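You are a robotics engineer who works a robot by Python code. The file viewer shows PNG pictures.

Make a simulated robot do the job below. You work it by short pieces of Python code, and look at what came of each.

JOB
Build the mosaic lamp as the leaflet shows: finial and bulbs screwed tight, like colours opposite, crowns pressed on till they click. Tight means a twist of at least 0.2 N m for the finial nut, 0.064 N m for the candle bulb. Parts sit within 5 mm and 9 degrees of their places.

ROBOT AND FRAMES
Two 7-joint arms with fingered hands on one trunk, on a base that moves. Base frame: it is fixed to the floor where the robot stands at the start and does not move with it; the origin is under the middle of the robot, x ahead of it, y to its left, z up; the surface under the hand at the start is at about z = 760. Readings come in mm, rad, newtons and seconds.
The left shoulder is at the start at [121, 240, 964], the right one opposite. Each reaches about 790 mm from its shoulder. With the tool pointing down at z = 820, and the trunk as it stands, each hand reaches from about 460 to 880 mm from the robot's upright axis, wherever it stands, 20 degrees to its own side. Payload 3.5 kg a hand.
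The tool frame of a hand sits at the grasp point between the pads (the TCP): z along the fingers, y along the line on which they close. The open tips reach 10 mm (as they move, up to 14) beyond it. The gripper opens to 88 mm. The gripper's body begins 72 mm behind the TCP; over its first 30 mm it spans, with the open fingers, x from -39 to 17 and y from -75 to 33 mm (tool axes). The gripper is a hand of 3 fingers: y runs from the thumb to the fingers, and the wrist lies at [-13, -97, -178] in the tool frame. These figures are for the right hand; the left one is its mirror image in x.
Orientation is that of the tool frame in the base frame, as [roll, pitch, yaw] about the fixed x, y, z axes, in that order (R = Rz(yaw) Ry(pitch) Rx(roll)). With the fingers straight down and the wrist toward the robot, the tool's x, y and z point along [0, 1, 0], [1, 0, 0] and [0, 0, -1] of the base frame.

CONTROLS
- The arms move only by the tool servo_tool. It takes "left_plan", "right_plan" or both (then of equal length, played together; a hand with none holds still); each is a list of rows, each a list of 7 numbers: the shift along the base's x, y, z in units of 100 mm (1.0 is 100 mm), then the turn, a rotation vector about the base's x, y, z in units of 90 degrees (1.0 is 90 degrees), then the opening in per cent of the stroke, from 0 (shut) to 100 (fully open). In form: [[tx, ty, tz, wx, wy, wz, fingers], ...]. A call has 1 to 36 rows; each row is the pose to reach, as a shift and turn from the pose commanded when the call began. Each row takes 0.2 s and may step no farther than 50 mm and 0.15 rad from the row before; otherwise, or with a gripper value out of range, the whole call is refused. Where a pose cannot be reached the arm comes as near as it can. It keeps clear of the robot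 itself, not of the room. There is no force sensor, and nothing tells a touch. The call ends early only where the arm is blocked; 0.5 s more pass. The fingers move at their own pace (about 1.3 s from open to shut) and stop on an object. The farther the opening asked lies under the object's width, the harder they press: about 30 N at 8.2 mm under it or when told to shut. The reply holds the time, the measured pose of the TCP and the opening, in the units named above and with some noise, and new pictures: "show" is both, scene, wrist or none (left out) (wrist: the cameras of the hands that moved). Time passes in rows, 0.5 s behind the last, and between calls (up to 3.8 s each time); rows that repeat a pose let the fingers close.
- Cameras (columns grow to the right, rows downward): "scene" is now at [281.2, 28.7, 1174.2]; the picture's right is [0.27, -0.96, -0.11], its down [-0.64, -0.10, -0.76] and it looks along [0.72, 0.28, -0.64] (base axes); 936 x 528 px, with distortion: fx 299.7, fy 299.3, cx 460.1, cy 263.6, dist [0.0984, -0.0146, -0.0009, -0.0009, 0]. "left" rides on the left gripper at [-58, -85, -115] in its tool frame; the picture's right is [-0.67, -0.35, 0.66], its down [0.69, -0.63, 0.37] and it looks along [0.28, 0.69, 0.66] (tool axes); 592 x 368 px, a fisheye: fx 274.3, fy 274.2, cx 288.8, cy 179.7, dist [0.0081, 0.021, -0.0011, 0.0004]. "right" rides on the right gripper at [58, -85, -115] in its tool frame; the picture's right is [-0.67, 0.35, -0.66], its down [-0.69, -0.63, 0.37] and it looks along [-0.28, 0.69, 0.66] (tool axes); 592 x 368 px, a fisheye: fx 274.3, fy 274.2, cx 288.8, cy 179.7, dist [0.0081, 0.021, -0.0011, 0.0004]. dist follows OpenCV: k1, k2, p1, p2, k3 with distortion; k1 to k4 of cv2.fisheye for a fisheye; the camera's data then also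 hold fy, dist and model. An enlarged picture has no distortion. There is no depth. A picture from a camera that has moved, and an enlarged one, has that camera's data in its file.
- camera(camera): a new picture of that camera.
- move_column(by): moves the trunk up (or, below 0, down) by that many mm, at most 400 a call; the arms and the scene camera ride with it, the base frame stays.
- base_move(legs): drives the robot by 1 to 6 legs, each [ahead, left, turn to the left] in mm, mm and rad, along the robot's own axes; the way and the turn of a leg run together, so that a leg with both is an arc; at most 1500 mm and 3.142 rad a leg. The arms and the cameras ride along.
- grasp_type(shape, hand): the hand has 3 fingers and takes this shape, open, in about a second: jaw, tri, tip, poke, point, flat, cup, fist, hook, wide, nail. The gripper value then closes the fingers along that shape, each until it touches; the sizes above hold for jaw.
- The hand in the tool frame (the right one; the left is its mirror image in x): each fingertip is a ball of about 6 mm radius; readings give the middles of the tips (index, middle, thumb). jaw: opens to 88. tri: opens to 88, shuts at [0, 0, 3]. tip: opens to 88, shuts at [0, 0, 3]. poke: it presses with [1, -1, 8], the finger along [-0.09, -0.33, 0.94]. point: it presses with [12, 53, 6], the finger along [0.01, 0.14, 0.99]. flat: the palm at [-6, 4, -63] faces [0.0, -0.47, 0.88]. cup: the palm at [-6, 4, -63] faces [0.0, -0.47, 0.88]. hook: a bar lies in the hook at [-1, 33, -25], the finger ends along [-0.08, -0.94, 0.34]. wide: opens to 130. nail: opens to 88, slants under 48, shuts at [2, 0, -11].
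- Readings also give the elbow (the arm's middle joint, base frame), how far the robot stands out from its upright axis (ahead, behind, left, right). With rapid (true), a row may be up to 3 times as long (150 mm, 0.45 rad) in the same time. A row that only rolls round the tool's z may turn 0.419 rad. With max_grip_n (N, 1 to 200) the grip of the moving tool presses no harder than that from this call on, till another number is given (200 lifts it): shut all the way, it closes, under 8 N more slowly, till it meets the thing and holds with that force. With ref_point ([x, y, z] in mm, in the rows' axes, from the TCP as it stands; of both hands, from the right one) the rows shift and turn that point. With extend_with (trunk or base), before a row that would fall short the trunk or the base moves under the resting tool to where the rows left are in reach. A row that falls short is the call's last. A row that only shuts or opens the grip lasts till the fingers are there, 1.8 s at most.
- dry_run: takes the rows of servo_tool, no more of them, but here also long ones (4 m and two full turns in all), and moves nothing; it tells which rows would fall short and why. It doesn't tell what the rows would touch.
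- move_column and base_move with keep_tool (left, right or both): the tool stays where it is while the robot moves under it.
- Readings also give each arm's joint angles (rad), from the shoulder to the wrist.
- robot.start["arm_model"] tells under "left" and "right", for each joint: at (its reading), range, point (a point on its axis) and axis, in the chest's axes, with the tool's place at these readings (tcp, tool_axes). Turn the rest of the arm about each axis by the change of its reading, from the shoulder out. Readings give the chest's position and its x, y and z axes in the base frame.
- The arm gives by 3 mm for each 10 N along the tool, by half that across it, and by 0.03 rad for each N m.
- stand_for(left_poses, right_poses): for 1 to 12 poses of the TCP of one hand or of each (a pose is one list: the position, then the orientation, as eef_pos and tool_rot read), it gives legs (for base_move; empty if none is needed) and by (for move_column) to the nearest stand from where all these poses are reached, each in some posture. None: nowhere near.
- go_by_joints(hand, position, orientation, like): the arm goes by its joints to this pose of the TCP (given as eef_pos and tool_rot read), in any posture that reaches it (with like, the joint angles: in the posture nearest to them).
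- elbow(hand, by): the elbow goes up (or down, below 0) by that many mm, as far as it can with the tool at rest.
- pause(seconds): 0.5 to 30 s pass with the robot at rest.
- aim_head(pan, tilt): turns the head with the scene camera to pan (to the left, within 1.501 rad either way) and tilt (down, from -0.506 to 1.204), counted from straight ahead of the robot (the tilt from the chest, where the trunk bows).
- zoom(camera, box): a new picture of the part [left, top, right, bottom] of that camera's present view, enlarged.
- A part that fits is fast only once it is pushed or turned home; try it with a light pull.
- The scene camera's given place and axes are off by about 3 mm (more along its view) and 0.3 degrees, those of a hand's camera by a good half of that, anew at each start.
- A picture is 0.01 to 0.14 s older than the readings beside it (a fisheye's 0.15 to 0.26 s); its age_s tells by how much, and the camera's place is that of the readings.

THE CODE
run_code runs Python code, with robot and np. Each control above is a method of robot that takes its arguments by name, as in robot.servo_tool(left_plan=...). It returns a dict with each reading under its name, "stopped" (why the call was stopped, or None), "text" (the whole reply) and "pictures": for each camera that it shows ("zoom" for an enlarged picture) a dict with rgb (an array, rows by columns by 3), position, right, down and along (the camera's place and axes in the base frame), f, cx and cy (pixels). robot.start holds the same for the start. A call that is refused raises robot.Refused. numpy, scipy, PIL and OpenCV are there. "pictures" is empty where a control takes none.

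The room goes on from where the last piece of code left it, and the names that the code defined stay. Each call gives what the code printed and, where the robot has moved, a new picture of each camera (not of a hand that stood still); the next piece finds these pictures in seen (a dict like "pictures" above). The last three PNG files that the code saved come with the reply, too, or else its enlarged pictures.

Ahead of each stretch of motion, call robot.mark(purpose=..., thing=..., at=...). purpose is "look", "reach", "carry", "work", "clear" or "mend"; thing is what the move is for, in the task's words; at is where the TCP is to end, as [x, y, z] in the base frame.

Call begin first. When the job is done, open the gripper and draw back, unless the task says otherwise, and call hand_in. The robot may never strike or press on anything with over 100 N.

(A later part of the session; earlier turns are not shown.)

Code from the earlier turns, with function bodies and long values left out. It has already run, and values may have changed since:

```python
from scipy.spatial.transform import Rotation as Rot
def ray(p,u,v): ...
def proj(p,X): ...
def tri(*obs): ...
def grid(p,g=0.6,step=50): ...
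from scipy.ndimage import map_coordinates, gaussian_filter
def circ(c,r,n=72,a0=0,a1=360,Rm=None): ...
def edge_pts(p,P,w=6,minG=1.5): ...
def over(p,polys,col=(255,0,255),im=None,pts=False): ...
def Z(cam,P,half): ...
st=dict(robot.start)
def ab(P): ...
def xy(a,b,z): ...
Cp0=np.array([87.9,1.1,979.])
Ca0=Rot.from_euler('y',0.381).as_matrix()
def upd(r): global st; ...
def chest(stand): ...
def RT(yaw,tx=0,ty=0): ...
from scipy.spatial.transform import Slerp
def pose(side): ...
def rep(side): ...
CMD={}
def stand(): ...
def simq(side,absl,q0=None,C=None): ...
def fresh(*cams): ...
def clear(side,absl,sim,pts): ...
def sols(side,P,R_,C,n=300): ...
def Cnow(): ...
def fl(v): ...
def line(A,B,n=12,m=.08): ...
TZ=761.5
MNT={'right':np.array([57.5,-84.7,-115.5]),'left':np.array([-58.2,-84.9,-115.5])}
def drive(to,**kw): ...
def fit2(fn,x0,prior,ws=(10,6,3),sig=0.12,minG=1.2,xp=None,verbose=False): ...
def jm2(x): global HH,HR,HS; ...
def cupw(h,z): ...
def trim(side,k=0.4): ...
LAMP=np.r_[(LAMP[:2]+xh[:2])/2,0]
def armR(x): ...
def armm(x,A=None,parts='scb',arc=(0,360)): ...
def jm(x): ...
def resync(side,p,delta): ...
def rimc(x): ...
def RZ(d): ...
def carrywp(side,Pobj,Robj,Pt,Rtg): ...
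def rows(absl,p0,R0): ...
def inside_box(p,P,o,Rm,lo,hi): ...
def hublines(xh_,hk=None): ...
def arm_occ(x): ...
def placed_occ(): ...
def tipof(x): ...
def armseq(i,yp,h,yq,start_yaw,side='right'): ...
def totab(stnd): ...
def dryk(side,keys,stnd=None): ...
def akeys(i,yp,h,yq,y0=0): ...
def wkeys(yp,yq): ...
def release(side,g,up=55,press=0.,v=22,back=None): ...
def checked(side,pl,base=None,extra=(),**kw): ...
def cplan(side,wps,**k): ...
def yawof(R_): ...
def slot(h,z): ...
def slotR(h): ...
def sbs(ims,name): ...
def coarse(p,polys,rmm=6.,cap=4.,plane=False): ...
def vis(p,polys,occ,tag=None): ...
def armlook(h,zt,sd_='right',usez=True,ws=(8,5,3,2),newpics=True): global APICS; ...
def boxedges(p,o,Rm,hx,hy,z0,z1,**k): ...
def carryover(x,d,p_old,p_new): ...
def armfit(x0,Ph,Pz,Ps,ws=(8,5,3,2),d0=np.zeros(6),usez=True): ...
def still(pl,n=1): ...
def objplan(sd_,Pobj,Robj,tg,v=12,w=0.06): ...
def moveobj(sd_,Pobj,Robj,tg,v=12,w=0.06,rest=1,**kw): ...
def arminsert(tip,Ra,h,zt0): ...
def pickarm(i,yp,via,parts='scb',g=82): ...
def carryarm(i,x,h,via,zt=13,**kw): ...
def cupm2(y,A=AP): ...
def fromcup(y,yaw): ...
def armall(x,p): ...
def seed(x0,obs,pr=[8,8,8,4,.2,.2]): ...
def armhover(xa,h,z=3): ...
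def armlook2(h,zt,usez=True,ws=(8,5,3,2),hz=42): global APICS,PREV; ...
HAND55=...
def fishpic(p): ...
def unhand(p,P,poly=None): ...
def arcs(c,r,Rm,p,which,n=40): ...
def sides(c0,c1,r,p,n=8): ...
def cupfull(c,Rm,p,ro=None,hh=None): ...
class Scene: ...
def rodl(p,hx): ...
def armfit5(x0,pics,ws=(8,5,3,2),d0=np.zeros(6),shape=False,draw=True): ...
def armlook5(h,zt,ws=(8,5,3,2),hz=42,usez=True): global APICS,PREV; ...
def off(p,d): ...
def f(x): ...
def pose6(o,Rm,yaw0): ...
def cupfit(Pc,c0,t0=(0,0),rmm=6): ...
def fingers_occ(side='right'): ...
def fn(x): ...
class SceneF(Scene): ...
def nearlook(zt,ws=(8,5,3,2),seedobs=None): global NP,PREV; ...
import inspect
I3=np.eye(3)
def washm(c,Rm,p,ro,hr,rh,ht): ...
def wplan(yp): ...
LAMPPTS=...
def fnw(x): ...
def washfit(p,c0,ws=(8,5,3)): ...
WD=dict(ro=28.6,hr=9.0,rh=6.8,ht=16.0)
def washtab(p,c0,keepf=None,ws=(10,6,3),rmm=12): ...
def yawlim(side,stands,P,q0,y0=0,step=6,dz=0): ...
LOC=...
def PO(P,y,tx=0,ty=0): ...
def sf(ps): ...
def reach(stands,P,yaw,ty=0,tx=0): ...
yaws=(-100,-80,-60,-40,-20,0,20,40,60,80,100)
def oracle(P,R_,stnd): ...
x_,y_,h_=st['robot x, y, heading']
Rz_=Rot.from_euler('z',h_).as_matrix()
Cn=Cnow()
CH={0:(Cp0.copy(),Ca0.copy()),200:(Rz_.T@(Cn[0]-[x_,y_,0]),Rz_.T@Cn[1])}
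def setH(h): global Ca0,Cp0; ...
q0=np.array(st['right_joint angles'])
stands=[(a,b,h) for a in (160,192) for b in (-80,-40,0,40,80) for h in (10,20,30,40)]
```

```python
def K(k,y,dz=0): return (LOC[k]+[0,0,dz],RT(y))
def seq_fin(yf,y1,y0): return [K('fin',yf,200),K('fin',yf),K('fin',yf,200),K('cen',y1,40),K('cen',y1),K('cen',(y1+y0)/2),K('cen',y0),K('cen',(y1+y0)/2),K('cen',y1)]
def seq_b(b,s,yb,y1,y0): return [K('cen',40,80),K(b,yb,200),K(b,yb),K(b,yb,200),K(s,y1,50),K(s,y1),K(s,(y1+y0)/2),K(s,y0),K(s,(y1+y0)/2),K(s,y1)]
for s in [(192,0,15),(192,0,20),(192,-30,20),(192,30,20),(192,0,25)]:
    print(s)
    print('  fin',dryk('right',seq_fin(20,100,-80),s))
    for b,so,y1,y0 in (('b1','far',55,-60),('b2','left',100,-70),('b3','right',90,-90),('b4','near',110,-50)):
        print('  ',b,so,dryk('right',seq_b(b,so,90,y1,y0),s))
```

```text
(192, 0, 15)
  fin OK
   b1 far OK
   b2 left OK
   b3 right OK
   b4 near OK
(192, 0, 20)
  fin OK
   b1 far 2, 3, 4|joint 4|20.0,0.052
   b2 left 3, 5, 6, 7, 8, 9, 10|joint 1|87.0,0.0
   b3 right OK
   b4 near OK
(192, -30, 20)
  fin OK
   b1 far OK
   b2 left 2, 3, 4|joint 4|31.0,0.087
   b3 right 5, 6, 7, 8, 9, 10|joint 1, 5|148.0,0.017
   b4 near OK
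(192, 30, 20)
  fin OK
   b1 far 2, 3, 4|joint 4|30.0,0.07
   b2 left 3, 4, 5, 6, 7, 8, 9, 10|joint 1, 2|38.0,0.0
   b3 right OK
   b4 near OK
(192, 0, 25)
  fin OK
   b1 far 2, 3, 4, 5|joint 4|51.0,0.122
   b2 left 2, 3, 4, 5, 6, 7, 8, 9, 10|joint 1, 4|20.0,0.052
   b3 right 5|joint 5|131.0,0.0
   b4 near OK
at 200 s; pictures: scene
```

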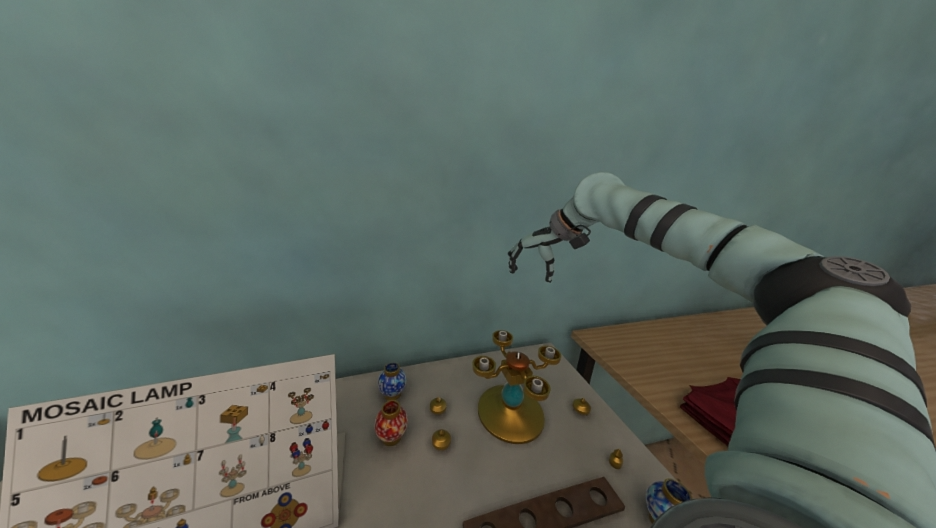

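```python
S_=(188,0,14.5)
print('  fin',dryk('right',seq_fin(20,100,-80),S_))
for b,so,y1,y0 in (('b1','far',45,-50),('b2','left',95,-70),('b3','right',90,-90),('b4','near',110,-50)):
    print('  ',b,so,dryk('right',seq_b(b,so,90,y1,y0),S_))
robot.mark(purpose='reach',thing='finial',at=fl(LOC['fin']))
drive(S_)
upd(robot.aim_head(pan=-0.55,tilt=0.75))
```

```text
fin OK
   b1 far OK
   b2 left OK
   b3 right OK
   b4 near OK
[185.57  -4.75  13.82] 1.9
left t 201.7 ab [ 498.4   461.35 1285.9 ] yaw 13.9 tilt [-0.03  0.11 -0.  ] w 87.6 elb [ 132.94  491.4  1363.2 ] q [ 0.17  2.12  0.41  1.79  2.4  -1.52  0.91]
right t 201.7 ab [ 773.09 -447.86 1174.1 ] yaw 30.9 tilt [-0.49 -7.16  0.06] w 66.9 elb [ 398.83 -486.42 1299.8 ] q [ 1.14  1.88 -0.94  1.36  2.4  -1.3  -0.15]
at 203 s; pictures: scene, right, left
```

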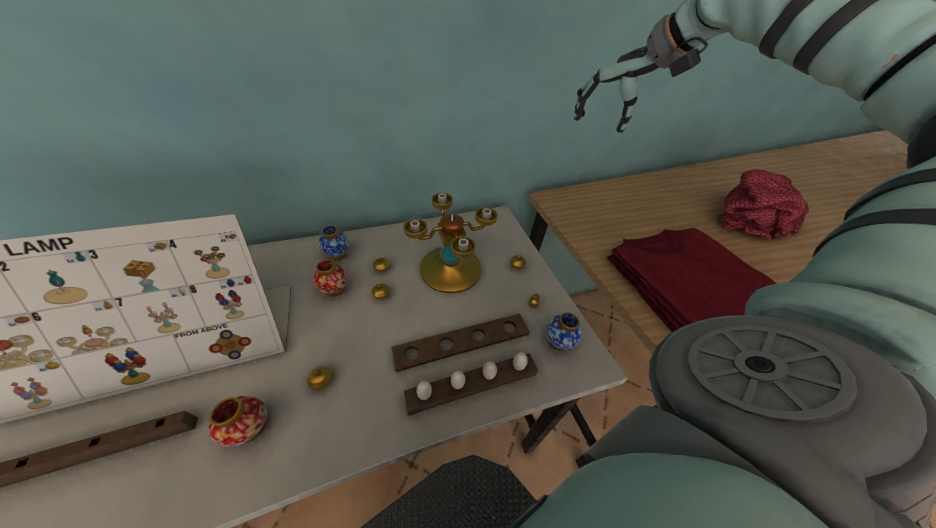

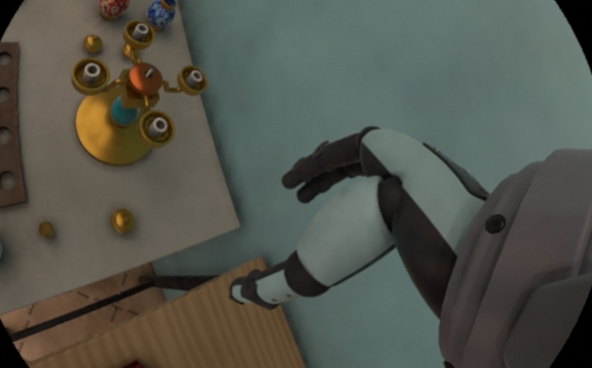

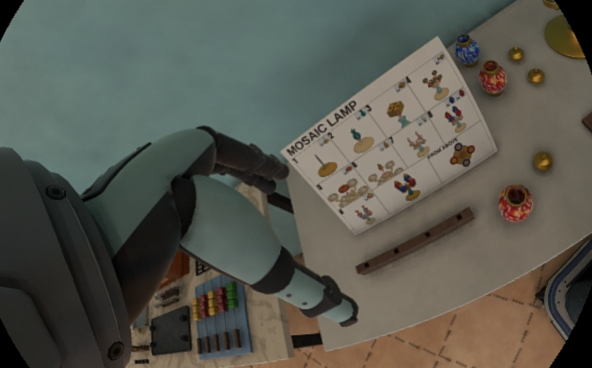

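```python
fresh('scene','right')
FIN=xy(661,-349,TZ)
ps=Z('scene',LAMP+[0,0,935],55);pr=Z('right',LAMP+[0,0,935],75)
CUPS={h:(LAMP+xy(90*np.cos(np.radians(h)),90*np.sin(np.radians(h)),0)+[0,0,940]) for h in(0,90,180,270)}
def lampm(p): return sum([cupfull(c,I3,p) for c in CUPS.values()],[])+washm(LAMP+[0,0,926.3],I3,p,*WD.values())
over(ps,lampm(ps),pts=True).save('a.png');over(pr,lampm(pr),pts=True).save('b.png')
pf=Z('scene',FIN+[0,0,20],12);pf2=Z('right',FIN+[0,0,20],20)
sbs([grid(pf),grid(pf2)],'c.png')
```

```text
at 203 s; pictures: a.png, b.png, c.png
```

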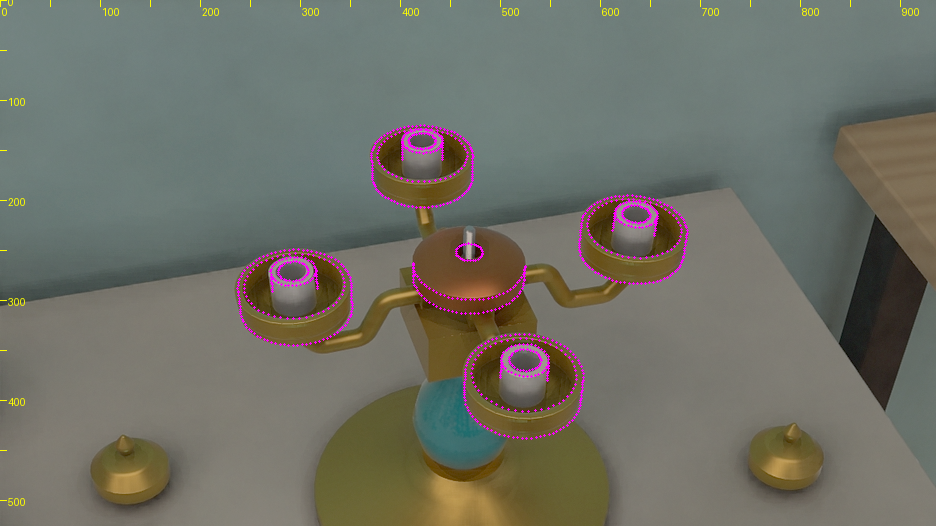

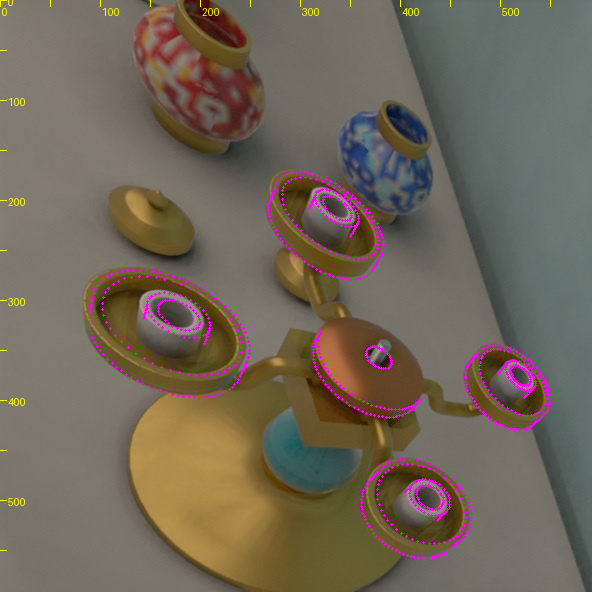

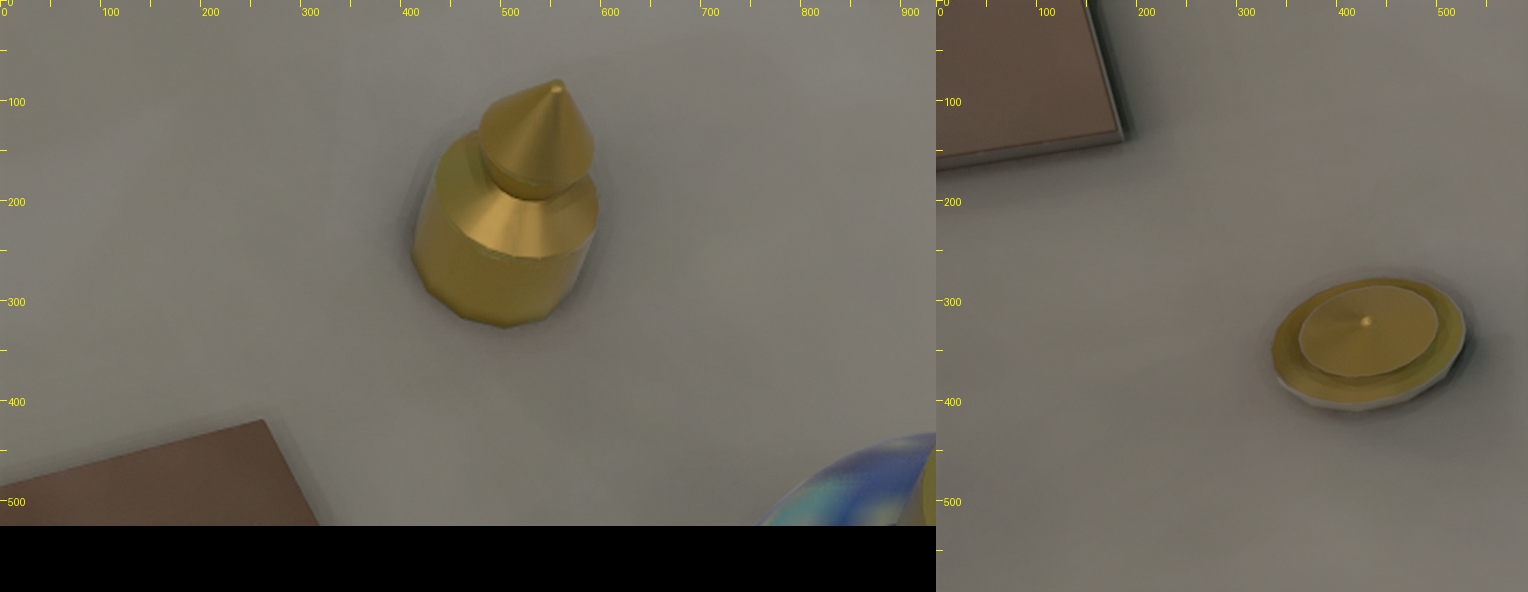

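```python
tip=tri([(pf,558,82),(pf2,1366-936,322)]) if True else None
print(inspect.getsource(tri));print(tip)
```

```text
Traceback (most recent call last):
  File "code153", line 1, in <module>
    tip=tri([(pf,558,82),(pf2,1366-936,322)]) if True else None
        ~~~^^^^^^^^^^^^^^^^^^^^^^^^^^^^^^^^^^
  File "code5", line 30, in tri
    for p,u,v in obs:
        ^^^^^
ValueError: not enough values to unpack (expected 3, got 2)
at 203 s; pictures: none, as the robot has not moved
```

```python
tip=tri((pf,557,84),(pf2,1366-936,322));print(tip)
tp=tip[0] if isinstance(tip,tuple) else tip;print(ab(tp))
def finm(c,Rm,p,r,h,rk,hk,ht,top=True):
    zz=Rm[:,2];M=[arcs(c,r,Rm,p,'near'),arcs(c+h*zz,r,Rm,p,'near'),circ(c+hk*zz,rk,n=40,Rm=Rm)]+sides(c,c+h*zz,r,p,n=6)
    return M
def fnf(x):
    c=np.r_[x[:2],TZ];M=finm(c,I3,pf,*x[2:6],0);M[2]=arcs(c+[0,0,x[5]],x[4],I3,pf,'near')
    return [(pf,l_) for l_ in M]+[(pf2,circ(c+[x[6],x[7],x[3]],x[2],n=40)),(pf2,circ(c+[x[6],x[7],x[5]],x[4],n=40))]
x0=np.r_[tp[:2],14,18,9,30,0,0]
x,m,sd=fit2(fnf,x0,[5,5,3,6,3,6,1.5,1.5],ws=(16,10,6,3),minG=0.4);print(ab(np.r_[x[:2],TZ]),x[2:],m,sd)
M=fnf(x);sbs([over(pf,[l_ for q,l_ in M if q is pf],pts=True),over(pf2,[l_ for q,l_ in M if q is pf2],pts=True)],'c.png')
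```

```text
(array([ 736.83, -198.84,  807.41]), [1.0, 1.0])
[ 671.45 -362.78  807.41]
[ 672.27 -362.53  761.5 ] [12.61 18.51  8.95 31.89 -0.97 -1.07] 0.43423203887202 [0.15 0.1  0.05 0.27 0.06 0.28 0.16 0.14]
at 203 s; pictures: c.png
```

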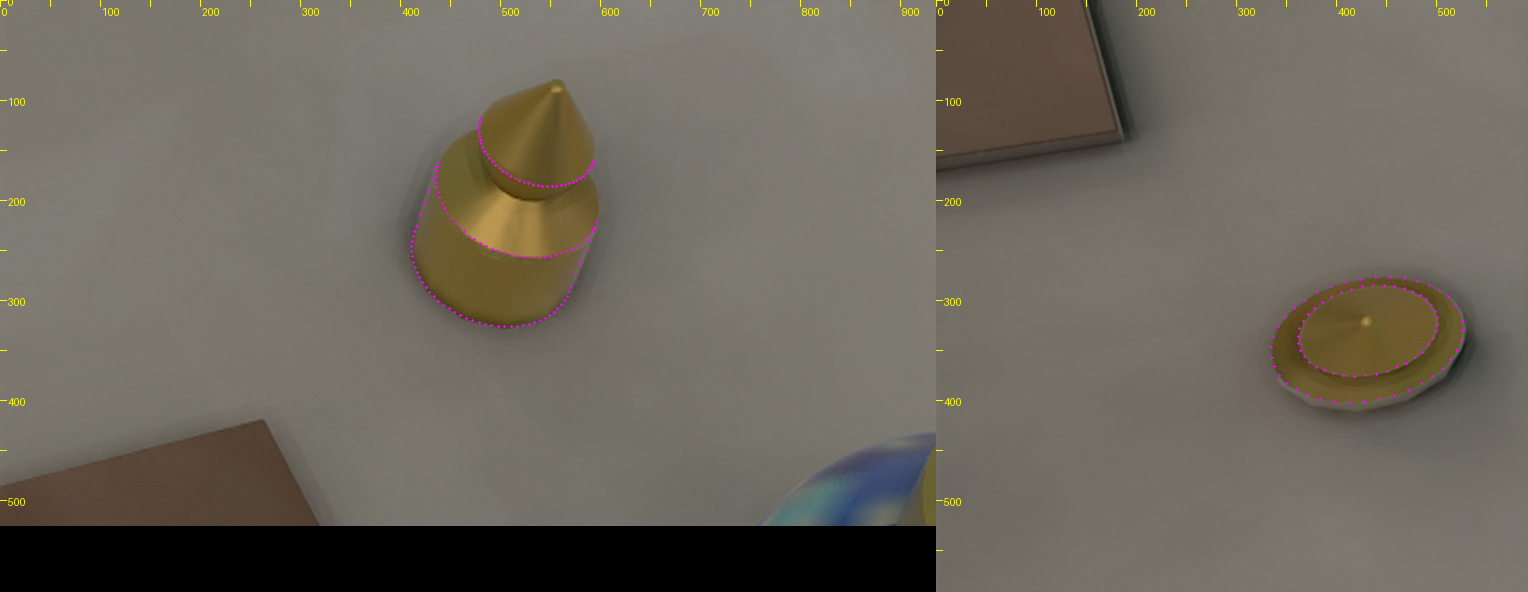

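```python
FIN=np.r_[x[:2]+x[6:8]/2,TZ];FD=dict(r=12.6,h=18.5,rk=8.95,hk=31.9,ht=46)
YF=85;G=FIN+[0,0,10]+RT(YF)@[2,0,-3]
pl=cplan('right',[dict(p=G+xy(15,-10,160),R=RT(YF),g=50),dict(p=G+[0,0,50]),dict(p=G,v=16)])
sim=simq('right',pl);BLUEN=xy(560,-380,0);GN=np.vstack([circ(BLUEN+[0,0,z],r,n=16) for z,r in((853,21),(810,42))])
print(len(pl),all(s[1] for s in sim),clear('right',pl,sim,GN),clear('right',pl,sim,LAMPPTS))
robot.mark(purpose='reach',thing='finial',at=fl(G))
checked('right',pl+[(G,RT(YF),50),(G,RT(YF),0)],extra=[(G+[0,0,220],RT(YF),0),(LAMP+[0,0,1000],RT(YF),0),(LAMP+[0,0,960],RT(YF),0),(LAMP+[0,0,960],RT(0),0),(LAMP+[0,0,960],RT(-80),0)][:0],max_grip_n=15)
print(st['right_fingertips'])
fresh('right','scene');ph=Z('right',FIN+[0,0,18],60);ps=Z('scene',FIN+[0,0,20],20)
over(ph,finm(FIN,I3,ph,*FD.values()),pts=True).save('a.png');over(ps,finm(FIN,I3,ps,*FD.values()),pts=True).save('b.png')
```

```text
16 True [241. 105.  50.  42.] [383. 177. 134. 241.]
right t 207.9 ab [ 668.13 -358.87  776.3 ] yaw 84.8 tilt [-0.03  0.11 -0.  ] w 19.7 elb [ 432.85 -476.37 1116.8 ] q [ 0.41  1.32 -0.86  1.25  2.6  -1.11 -1.45]
[[4.9, 12.5, 2.5], [-8.8, 15.2, 2.8], [0.8, -15.6, 2.0]]
at 208 s; pictures: scene, right, a.png, b.png
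```

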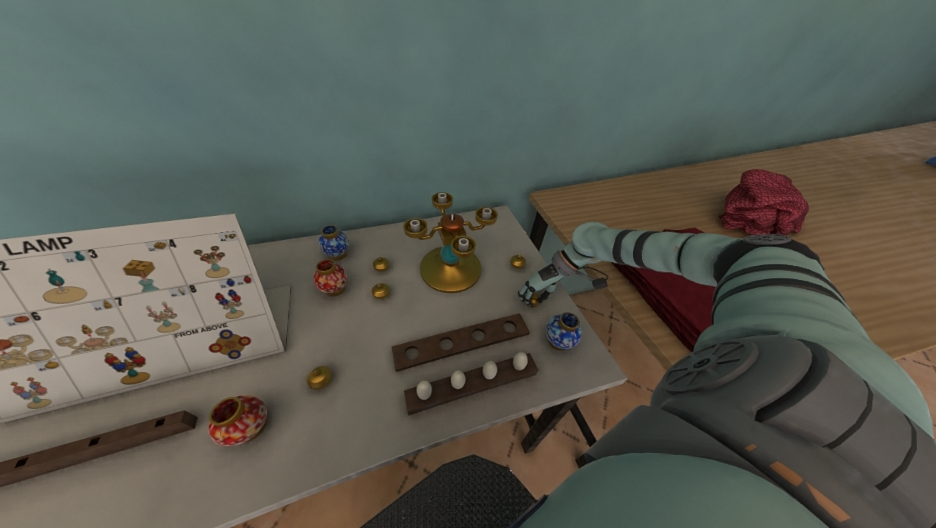

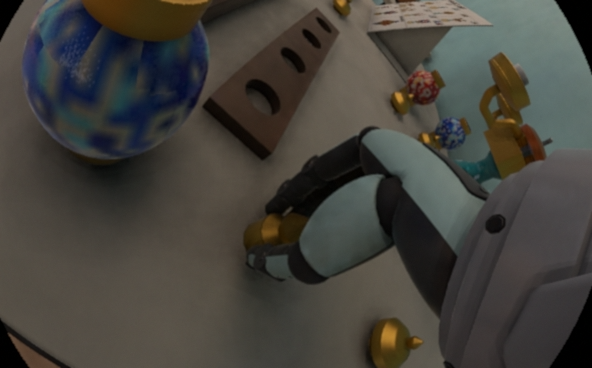

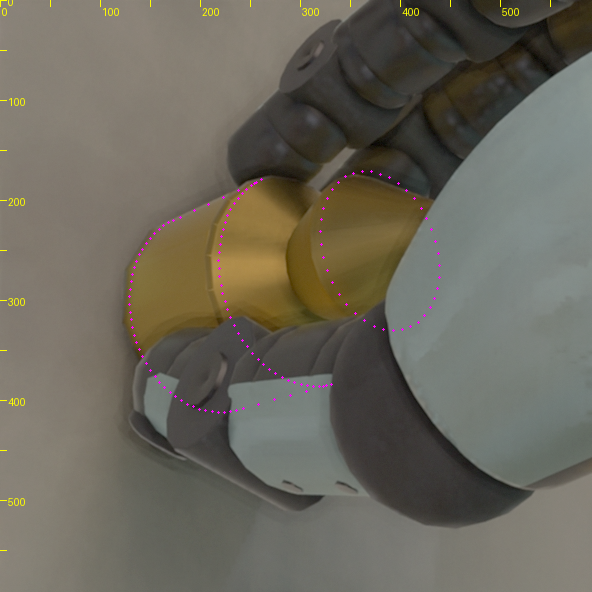

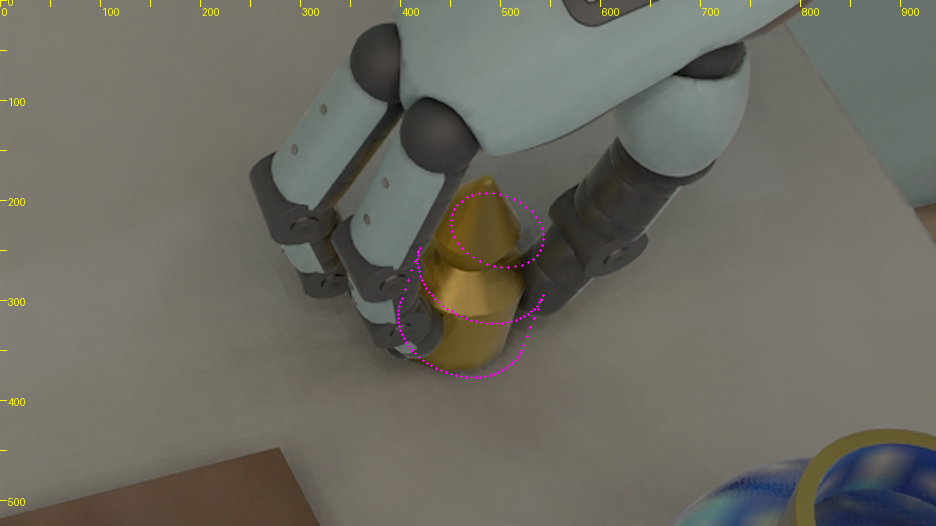

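```python
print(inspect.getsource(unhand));print(type(HAND55),np.shape(HAND55) if not isinstance(HAND55,list) else [np.shape(h) for h in HAND55])
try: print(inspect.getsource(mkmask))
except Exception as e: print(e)
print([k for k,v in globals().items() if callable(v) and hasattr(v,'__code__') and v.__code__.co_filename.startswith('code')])
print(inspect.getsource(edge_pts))
```

```text
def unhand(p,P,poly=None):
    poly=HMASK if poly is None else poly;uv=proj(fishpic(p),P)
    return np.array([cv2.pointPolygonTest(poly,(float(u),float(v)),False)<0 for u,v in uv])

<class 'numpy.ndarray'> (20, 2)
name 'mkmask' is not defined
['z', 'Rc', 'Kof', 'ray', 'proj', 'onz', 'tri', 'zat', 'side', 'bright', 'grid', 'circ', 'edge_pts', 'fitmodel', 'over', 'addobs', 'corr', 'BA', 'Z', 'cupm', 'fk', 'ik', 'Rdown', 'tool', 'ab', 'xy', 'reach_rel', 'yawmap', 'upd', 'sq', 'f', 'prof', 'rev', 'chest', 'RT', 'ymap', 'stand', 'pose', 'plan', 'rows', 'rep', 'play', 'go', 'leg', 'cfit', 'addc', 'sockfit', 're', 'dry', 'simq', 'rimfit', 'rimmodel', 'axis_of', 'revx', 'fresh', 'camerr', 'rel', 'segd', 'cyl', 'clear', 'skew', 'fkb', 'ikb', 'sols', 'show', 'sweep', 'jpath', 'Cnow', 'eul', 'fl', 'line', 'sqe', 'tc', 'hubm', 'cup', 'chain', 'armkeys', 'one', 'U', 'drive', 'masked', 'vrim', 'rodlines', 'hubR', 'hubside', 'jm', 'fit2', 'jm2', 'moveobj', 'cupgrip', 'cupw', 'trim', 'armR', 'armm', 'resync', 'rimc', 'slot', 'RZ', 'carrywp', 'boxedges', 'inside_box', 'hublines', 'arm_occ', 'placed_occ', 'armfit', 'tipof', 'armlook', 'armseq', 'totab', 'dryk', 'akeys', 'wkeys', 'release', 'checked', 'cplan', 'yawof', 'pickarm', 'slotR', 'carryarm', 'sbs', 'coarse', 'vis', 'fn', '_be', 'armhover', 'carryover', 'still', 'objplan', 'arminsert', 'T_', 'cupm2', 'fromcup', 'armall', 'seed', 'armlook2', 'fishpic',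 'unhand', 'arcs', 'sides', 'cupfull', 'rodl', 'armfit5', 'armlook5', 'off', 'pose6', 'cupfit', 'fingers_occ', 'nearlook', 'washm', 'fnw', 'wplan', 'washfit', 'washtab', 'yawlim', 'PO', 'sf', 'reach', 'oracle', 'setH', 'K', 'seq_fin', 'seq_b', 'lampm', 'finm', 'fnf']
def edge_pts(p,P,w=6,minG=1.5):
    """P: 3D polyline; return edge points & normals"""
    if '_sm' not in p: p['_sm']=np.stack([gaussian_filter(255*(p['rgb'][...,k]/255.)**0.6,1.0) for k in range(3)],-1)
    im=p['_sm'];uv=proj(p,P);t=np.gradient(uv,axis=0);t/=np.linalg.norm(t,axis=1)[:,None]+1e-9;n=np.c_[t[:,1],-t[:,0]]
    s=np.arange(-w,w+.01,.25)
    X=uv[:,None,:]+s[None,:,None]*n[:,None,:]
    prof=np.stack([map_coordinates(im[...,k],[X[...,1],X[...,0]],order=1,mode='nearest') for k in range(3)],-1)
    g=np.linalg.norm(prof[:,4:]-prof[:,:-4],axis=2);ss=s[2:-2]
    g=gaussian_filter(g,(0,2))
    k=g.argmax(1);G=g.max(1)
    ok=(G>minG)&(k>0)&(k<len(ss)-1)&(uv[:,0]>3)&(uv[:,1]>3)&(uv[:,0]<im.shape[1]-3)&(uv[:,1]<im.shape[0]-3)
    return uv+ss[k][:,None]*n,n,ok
at 208 s; pictures: none, as the robot has not moved
```

```python
def mkmask(p,pts,grow=0):
    P=np.array([(lambda o,d:o+d*100)(*ray(p,u,v)) for u,v in pts]);return proj(fishpic(p),P).astype(np.float32)
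HAND20=mkmask(ph,[(222,168),(226,138),(270,86),(278,52),(316,15),(345,-40),(700,-40),(700,620),(460,535),(340,506),(300,518),(168,456),(124,428),(127,378),(140,345),(183,319),(240,309),(275,326),(347,309),(380,296),(389,258),(424,202),(383,183),(351,178),(326,199),(298,186),(238,191)])
HMASK=HAND20
def tiltR(t): return Rot.from_rotvec([t[0],t[1],0]).as_matrix()
def finM(x,p):
    c=x[:3];Rm=tiltR(x[3:5]);zz=Rm[:,2];r,h,rk,hk,ht=FD.values()
    def cone(z0,r0,z1,r1):
        # outline of a cone
        v=Rm.T@(p['position']-(c+zz*(z0+(z1-z0)*r0/(r0-r1))));k=(r0-r1)/(z1-z0);a_=np.arctan2(v[1],v[0]);cs=-k*v[2]/np.hypot(*v[:2]);cs=np.clip(cs,-.99,.99)
        return [line(c+Rm@[r0*np.cos(a_+s*np.arccos(cs)),r0*np.sin(a_+s*np.arccos(cs)),z0],c+Rm@[r1*np.cos(a_+s*np.arccos(cs)),r1*np.sin(a_+s*np.arccos(cs)),z1],8) for s in(-1,1)]
    return [arcs(c,r,Rm,p,'near'),arcs(c+h*zz,r,Rm,p,'near'),arcs(c+hk*zz,rk,Rm,p,'near')]+sides(c,c+h*zz,r,p,n=10)+cone(hk,rk,ht-.3,0.9)
def keepk(M,ks): return [l_[k] for l_,k in zip(M,ks) if k.sum()>3]
def intool(p,P): R_=pose('right')[1];return R_.T@(P-(np.array(p['raw']['position'])-R_@MNT['right']))
x0=np.r_[FIN,0,0];kh=[unhand(ph,l_) for l_ in finM(x0,ph)];kh[2][:]=False
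x0s=np.r_[FIN+coarse(ps,finM(x0,ps)[5:7]+finM(x0,ps)[2:3],6),0,0];print(ab(x0s[:3]))
ks=[(proj(ps,l_)[:,0]>448)&(proj(ps,l_)[:,0]<515) for l_ in finM(x0s,ps)]
fn=lambda x:[(ph,l_-x[5:8]) for l_ in keepk(finM(x,ph),kh)]+[(ps,l_-x[8:11]) for l_ in keepk(finM(x,ps),ks)]
x,m,sd=fit2(fn,np.r_[x0s,x0s[:3]-FIN,0,0,0],[5,5,5,.1,.1,1.2,1.2,1.2,.7,.7,.7],ws=(8,5,3),minG=0.4,xp=np.r_[x0s,np.zeros(6)]);print(ab(x[:3]),np.degrees(x[3:5]),x[5:],m,sd[:5])
print('in tool',intool(ph,x[:3]-x[5:8]))
M=fn(x);sbs([over(p,[l_ for q,l_ in M if q is p],pts=True) for p in(ph,ps)],'a.png')
```

```text
[ 674.56 -359.49  761.3 ]
[ 674.58 -361.43  759.04] [-1.57  0.61] [ 2.21  0.64  1.09 -0.76 -0.18 -0.33] 0.4273640970935739 [0.87 0.68 1.25 0.   0.01]
in tool [-3.53 -1.16 17.58]
at 208 s; pictures: a.png
```

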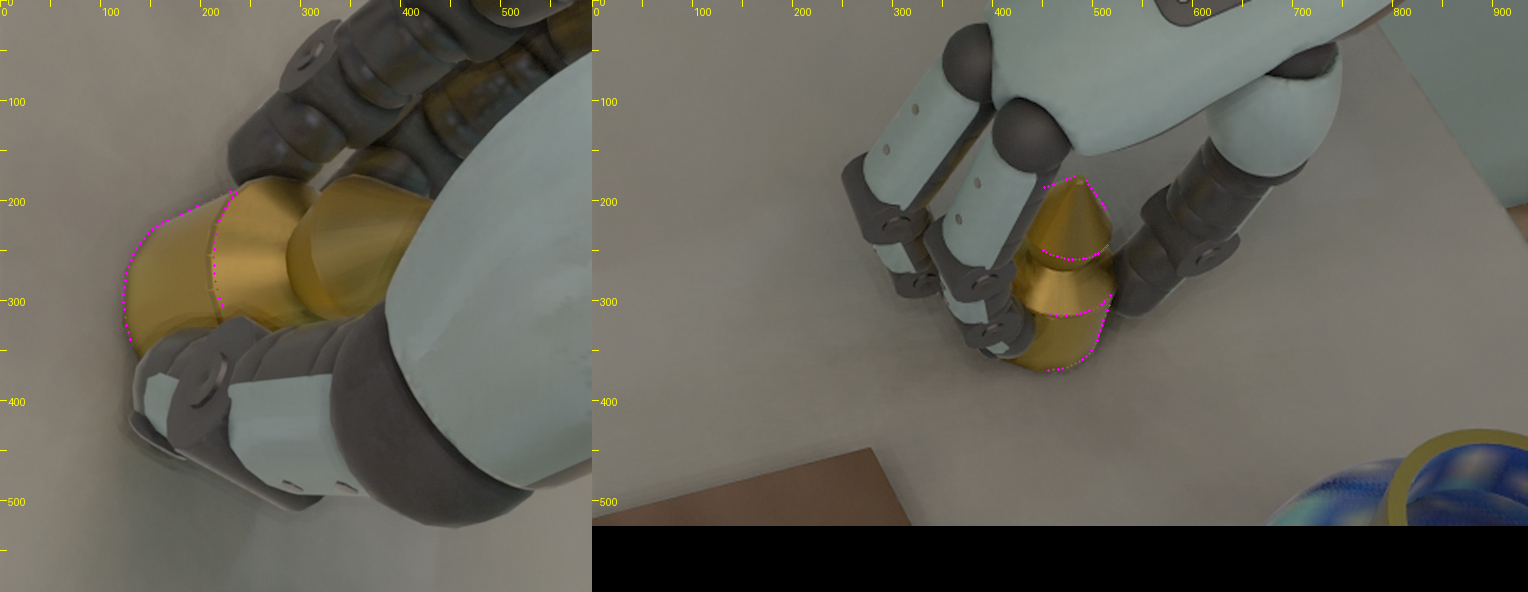

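```python
FINT=np.array([-2.5,-0.5,14.5]);YS=95
T=LAMP+[0,0,964]-RT(YS)@FINT
P0=CMD['right'][0]
pl=cplan('right',[dict(p=P0+[0,0,30],v=16),dict(p=P0+xy(15,10,170)),dict(p=T+xy(-90,-85,32),R=RT(YS)),dict(p=T+[0,0,22]),dict(p=T,v=12)])
sim=simq('right',pl);print(len(pl),all(s[1] for s in sim),clear('right',pl,sim,GN),clear('right',pl,sim,LAMPPTS),min(np.linalg.norm(LAMPPTS[:-1]-(p+[0,0,-10]),axis=1).min() for p,_,_ in pl))
ex=[(T+[0,0,-20],RT(y),0) for y in (YS,50,0,-40,-80)]
robot.mark(purpose='carry',thing='finial',at=fl(T-[0,0,10]))
checked('right',still(pl,2),extra=ex)
fresh('right','scene');ph=Z('right',LAMP+[0,0,962],70);ps=Z('scene',LAMP+[0,0,965],22)
x0=np.r_[LAMP+[0,0,964],0,0]
sbs([over(p,finM(x0,p)+washm(LAMP+[0,0,926.3],I3,p,*WD.values()),pts=True) for p in(ph,ps)],'a.png')
```

```text
17 True [240. 108.  53.  44.] [241. 160.  72. 126.] 65.3401523185826
right t 212.7 ab [ 848.17 -185.49  980.1 ] yaw 95.0 tilt [0.21 0.   0.  ] w 17.7 elb [ 581.89 -317.25 1167.7 ] q [ 1.24  0.92 -0.9   0.69  2.53 -1.79 -0.9 ]
at 213 s; pictures: scene, right, a.png
```

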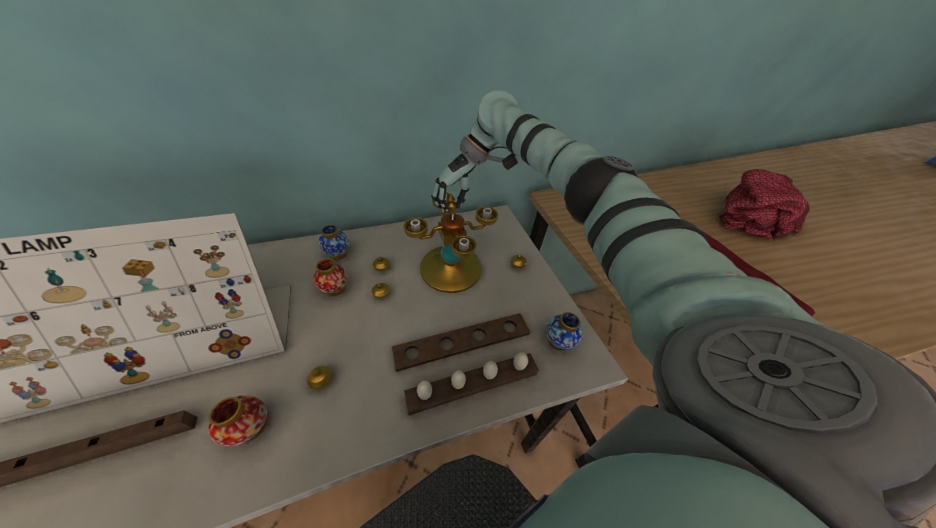

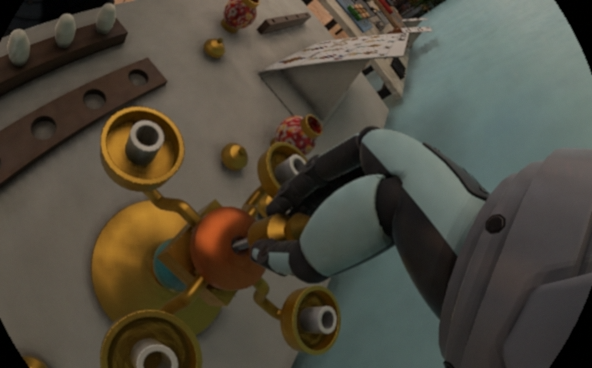

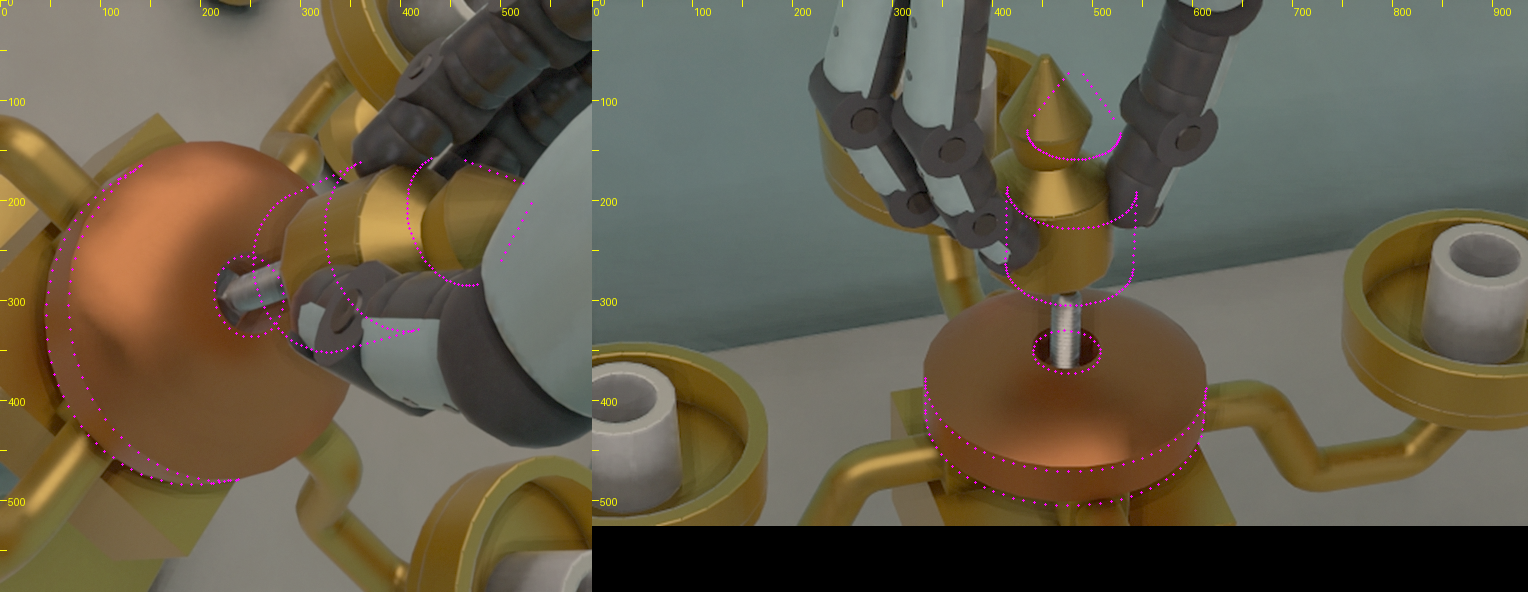

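```python
WC=LAMP+[0,0,926.3]
def washM(p,c=None):
    c=WC if c is None else c
    return washm(c,I3,p,*WD.values())+[arcs(c+[0,0,WD['hr']],WD['ro'],I3,p,'far')]
def rodM(p,z1=954): return sides(LAMP+[0,0,941],LAMP+[0,0,z1],2.9,p,n=10)
def isgold(p,P,w=4):
    "points whose neighbourhood holds no dark or teal hand pixels"
    uv=np.round(proj(p,P)).astype(int);im=p['rgb'].astype(int);H,W=im.shape[:2];out=[]
    for u,v in uv:
        if not(w<=u<W-w and w<=v<H-w): out.append(False);continue
        q=im[v-w:v+w+1,u-w:u+w+1].reshape(-1,3);dark=(q.max(1)<88)&(q[:,0]-q[:,2]<22);out.append(dark.mean()<0.08)
    return np.array(out)
def finfit(x0,ph,ps,ws=(8,5,3,2),show=True,co=6):
    x0=np.array(x0,float)
    # camera offsets from the washer
    d=[]
    for p in(ph,ps):
        M=washM(p);kk=[(unhand(p,l_) if p is ph else np.ones(len(l_),bool))&isgold(p,l_) for l_ in M];kk[2]&=False;kk[5]&=False
        d.append(-coarse(p,keepk(M,kk),3))
    if co:
        M=finM(x0,ps);sh=coarse(ps,[M[0],M[1],M[2],M[5],M[6]],co);x0[:3]+=sh+d[1]
        M=[l_-d[0] for l_ in finM(x0,ph)];sh2=coarse(ph,keepk(M[:2]+M[3:5],[unhand(ph,l_) for l_ in M[:2]+M[3:5]]),co*.6)
        v=ps['along'];u=np.cross(ph['along'],np.cross(v,ph['along']));x0[:3]+=v*(sh2@u)/(v@u)
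    x=np.r_[x0,d[0],d[1]]
    for w in ws:
        KK=[]
        for p,dd in((ph,x[5:8]),(ps,x[8:11])):
            M=[l_-dd for l_ in finM(x,p)+washM(p)+rodM(p)];kk=[isgold(p,l_,w+1)&(unhand(p,l_) if p is ph else True) for l_ in M]
            Rm=tiltR(x[3:5])
            for i in range(7,len(M)): kk[i]&=~inside_box(p,M[i],x[:3]-dd,Rm,[-13,-13,-1],[13,13,40])
            if p is ph: kk[2]&=False
            KK.append(kk)
        fn=lambda x:[(p,l_-dd) for p,dd,kk in((ph,x[5:8],KK[0]),(ps,x[8:11],KK[1])) for l_ in keepk(finM(x,p)+washM(p)+rodM(p),kk)]
        x,m,sd=fit2(fn,x,[5,5,5,.1,.1,1.5,1.5,1.5,1,1,1],ws=(w,),minG=0.4,xp=np.r_[x0,np.zeros(6)])
    print('finial-axis',ab(x[:3]-LAMP),'tilt',np.degrees(x[3:5]),'d',x[5:],'m %.2f'%m,'sd',sd[:3],'in tool',intool(ph,x[:3]-x[5:8]))
    if show: M=fn(x);sbs([over(p,[l_ for q,l_ in M if q is p],pts=True) for p in(ph,ps)],'a.png')
    return x
xf=finfit(x0,ph,ps)
```

```text
finial-axis [  3.93   2.25 963.26] tilt [-3.33  0.82] d [ 1.    1.02 -2.68 -0.42 -0.33 -0.9 ] m 0.33 sd [0.2  0.3  0.27] in tool [-4.02 -1.39 13.77]
at 213 s; pictures: a.png
```

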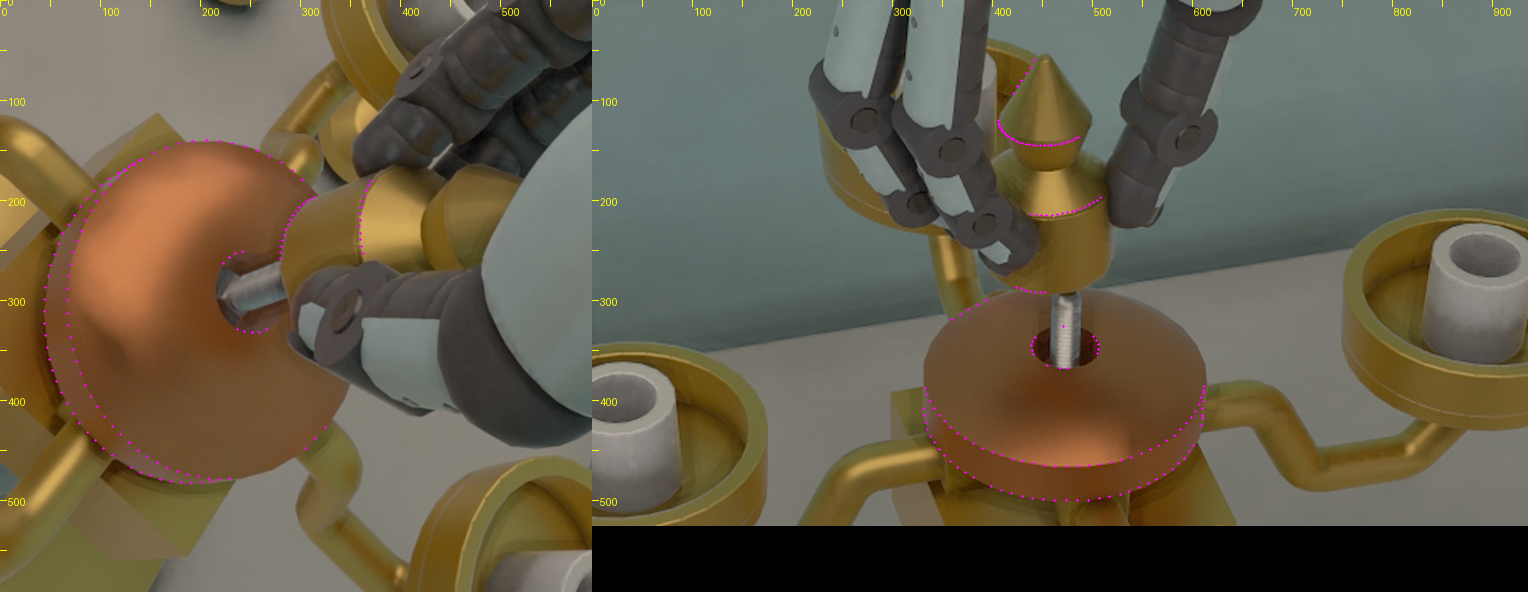

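```python
im=ps['rgb'];print([tuple(im[v,u]) for u,v in((540,190),(600,100),(700,150),(750,380),(350,230),(430,240),(480,260),(330,80),(300,300))])
im=ph['rgb'];print([tuple(im[v,u]) for u,v in((380,130),(400,300),(150,50),(550,250),(310,230),(250,200))])
```

```text
[(np.uint8(28), np.uint8(27), np.uint8(27)), (np.uint8(32), np.uint8(30), np.uint8(28)), (np.uint8(53), np.uint8(67), np.uint8(62)), (np.uint8(72), np.uint8(72), np.uint8(63)), (np.uint8(55), np.uint8(37), np.uint8(7)), (np.uint8(24), np.uint8(22), np.uint8(21)), (np.uint8(65), np.uint8(43), np.uint8(10)), (np.uint8(80), np.uint8(94), np.uint8(89)), (np.uint8(36), np.uint8(45), np.uint8(40))]
[(np.uint8(30), np.uint8(28), np.uint8(28)), (np.uint8(38), np.uint8(35), np.uint8(33)), (np.uint8(97), np.uint8(91), np.uint8(80)), (np.uint8(74), np.uint8(82), np.uint8(78)), (np.uint8(71), np.uint8(45), np.uint8(13)), (np.uint8(89), np.uint8(43), np.uint8(18))]
at 213 s; pictures: none, as the robot has not moved
```

```python
def isgold(p,P,w=4):
    uv=np.round(proj(p,P)).astype(int);H,W=p['rgb'].shape[:2]
    if '_dk' not in p:
        im=gaussian_filter(p['rgb'].astype(float),(1,1,0));ref=np.percentile(im.max(2),60)
        p['_dk']=(im.max(2)<0.68*ref)&(np.abs(im[...,0]-im[...,2])<0.3*im.max(2)+1)&(im[...,1]-im[...,0]<4)
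    return np.array([w<=u<W-w and w<=v<H-w and p['_dk'][v-w:v+w+1,u-w:u+w+1].mean()<0.1 for u,v in uv])
xf=finfit(xf[:5],ph,ps,ws=(5,3,2),co=0)
```

```text
finial-axis [  4.06   2.97 962.64] tilt [-1.73  1.87] d [ 1.    1.1  -2.82  0.09 -0.48 -1.43] m 0.42 sd [0.1  0.24 0.22] in tool [-4.19 -0.75 14.24]
at 213 s; pictures: a.png
```

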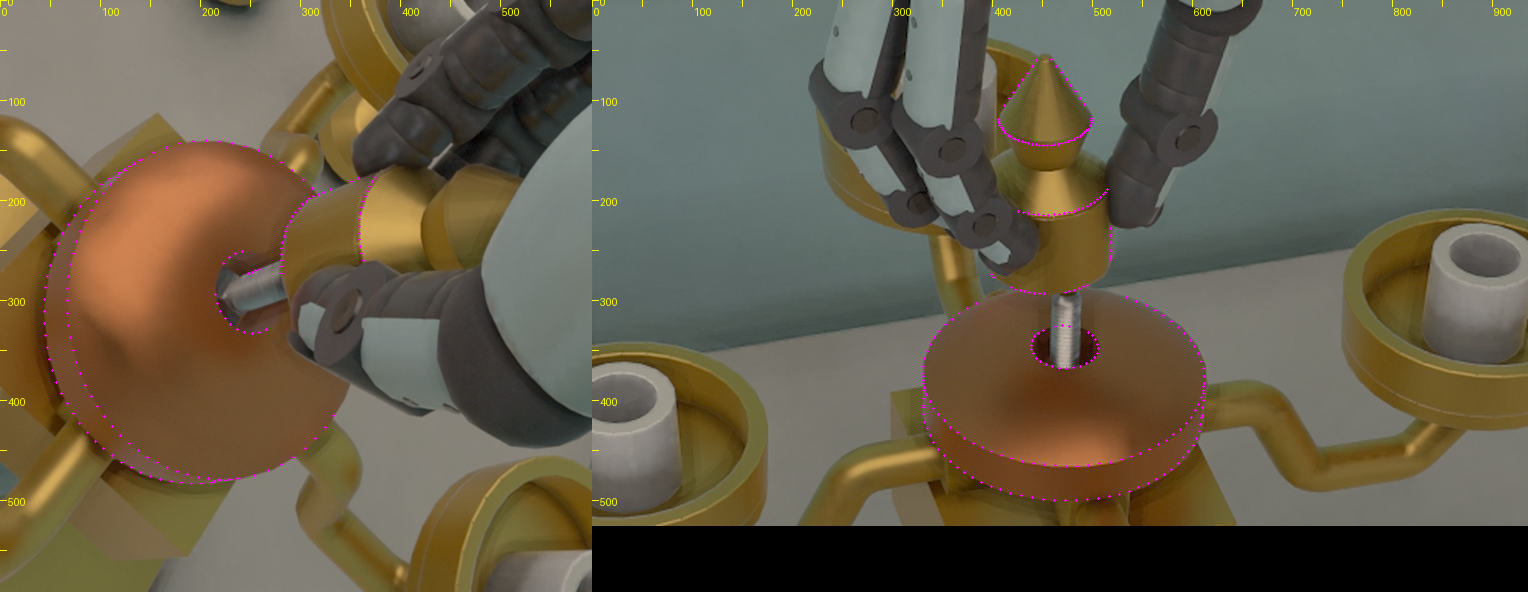

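```python
def finlook(zguess,ws=(6,4,3,2),co=3,t=(0,0)):
    global ph,ps
    fresh('right','scene');ph=Z('right',LAMP+[0,0,zguess],70);ps=Z('scene',LAMP+[0,0,zguess+6],22)
    return finfit(np.r_[LAMP+[0,0,zguess],t],ph,ps,ws=ws,co=co)
robot.mark(purpose='carry',thing='finial',at=fl(CMD['right'][0]-[4,3,10]))
moveobj('right',xf[:3],tiltR(xf[3:5]),[(LAMP+[0,0,958],I3,dict(v=4))],rest=2)
xf=finlook(958)
```

```text
right t 214.1 ab [ 842.49 -189.09  975.  ] yaw 95.0 tilt [-1.01 -2.23  0.04] w 17.5 elb [ 570.73 -335.78 1158.2 ] q [ 1.16  0.95 -0.81  0.81  2.47 -1.73 -0.91]
finial-axis [ -1.39   0.46 957.6 ] tilt [0.18 1.01] d [ 1.72  0.63 -1.98  0.27 -0.31 -1.54] m 0.37 sd [0.09 0.1  0.17] in tool [-4.45 -0.92 14.52]
at 214 s; pictures: scene, right, a.png
```

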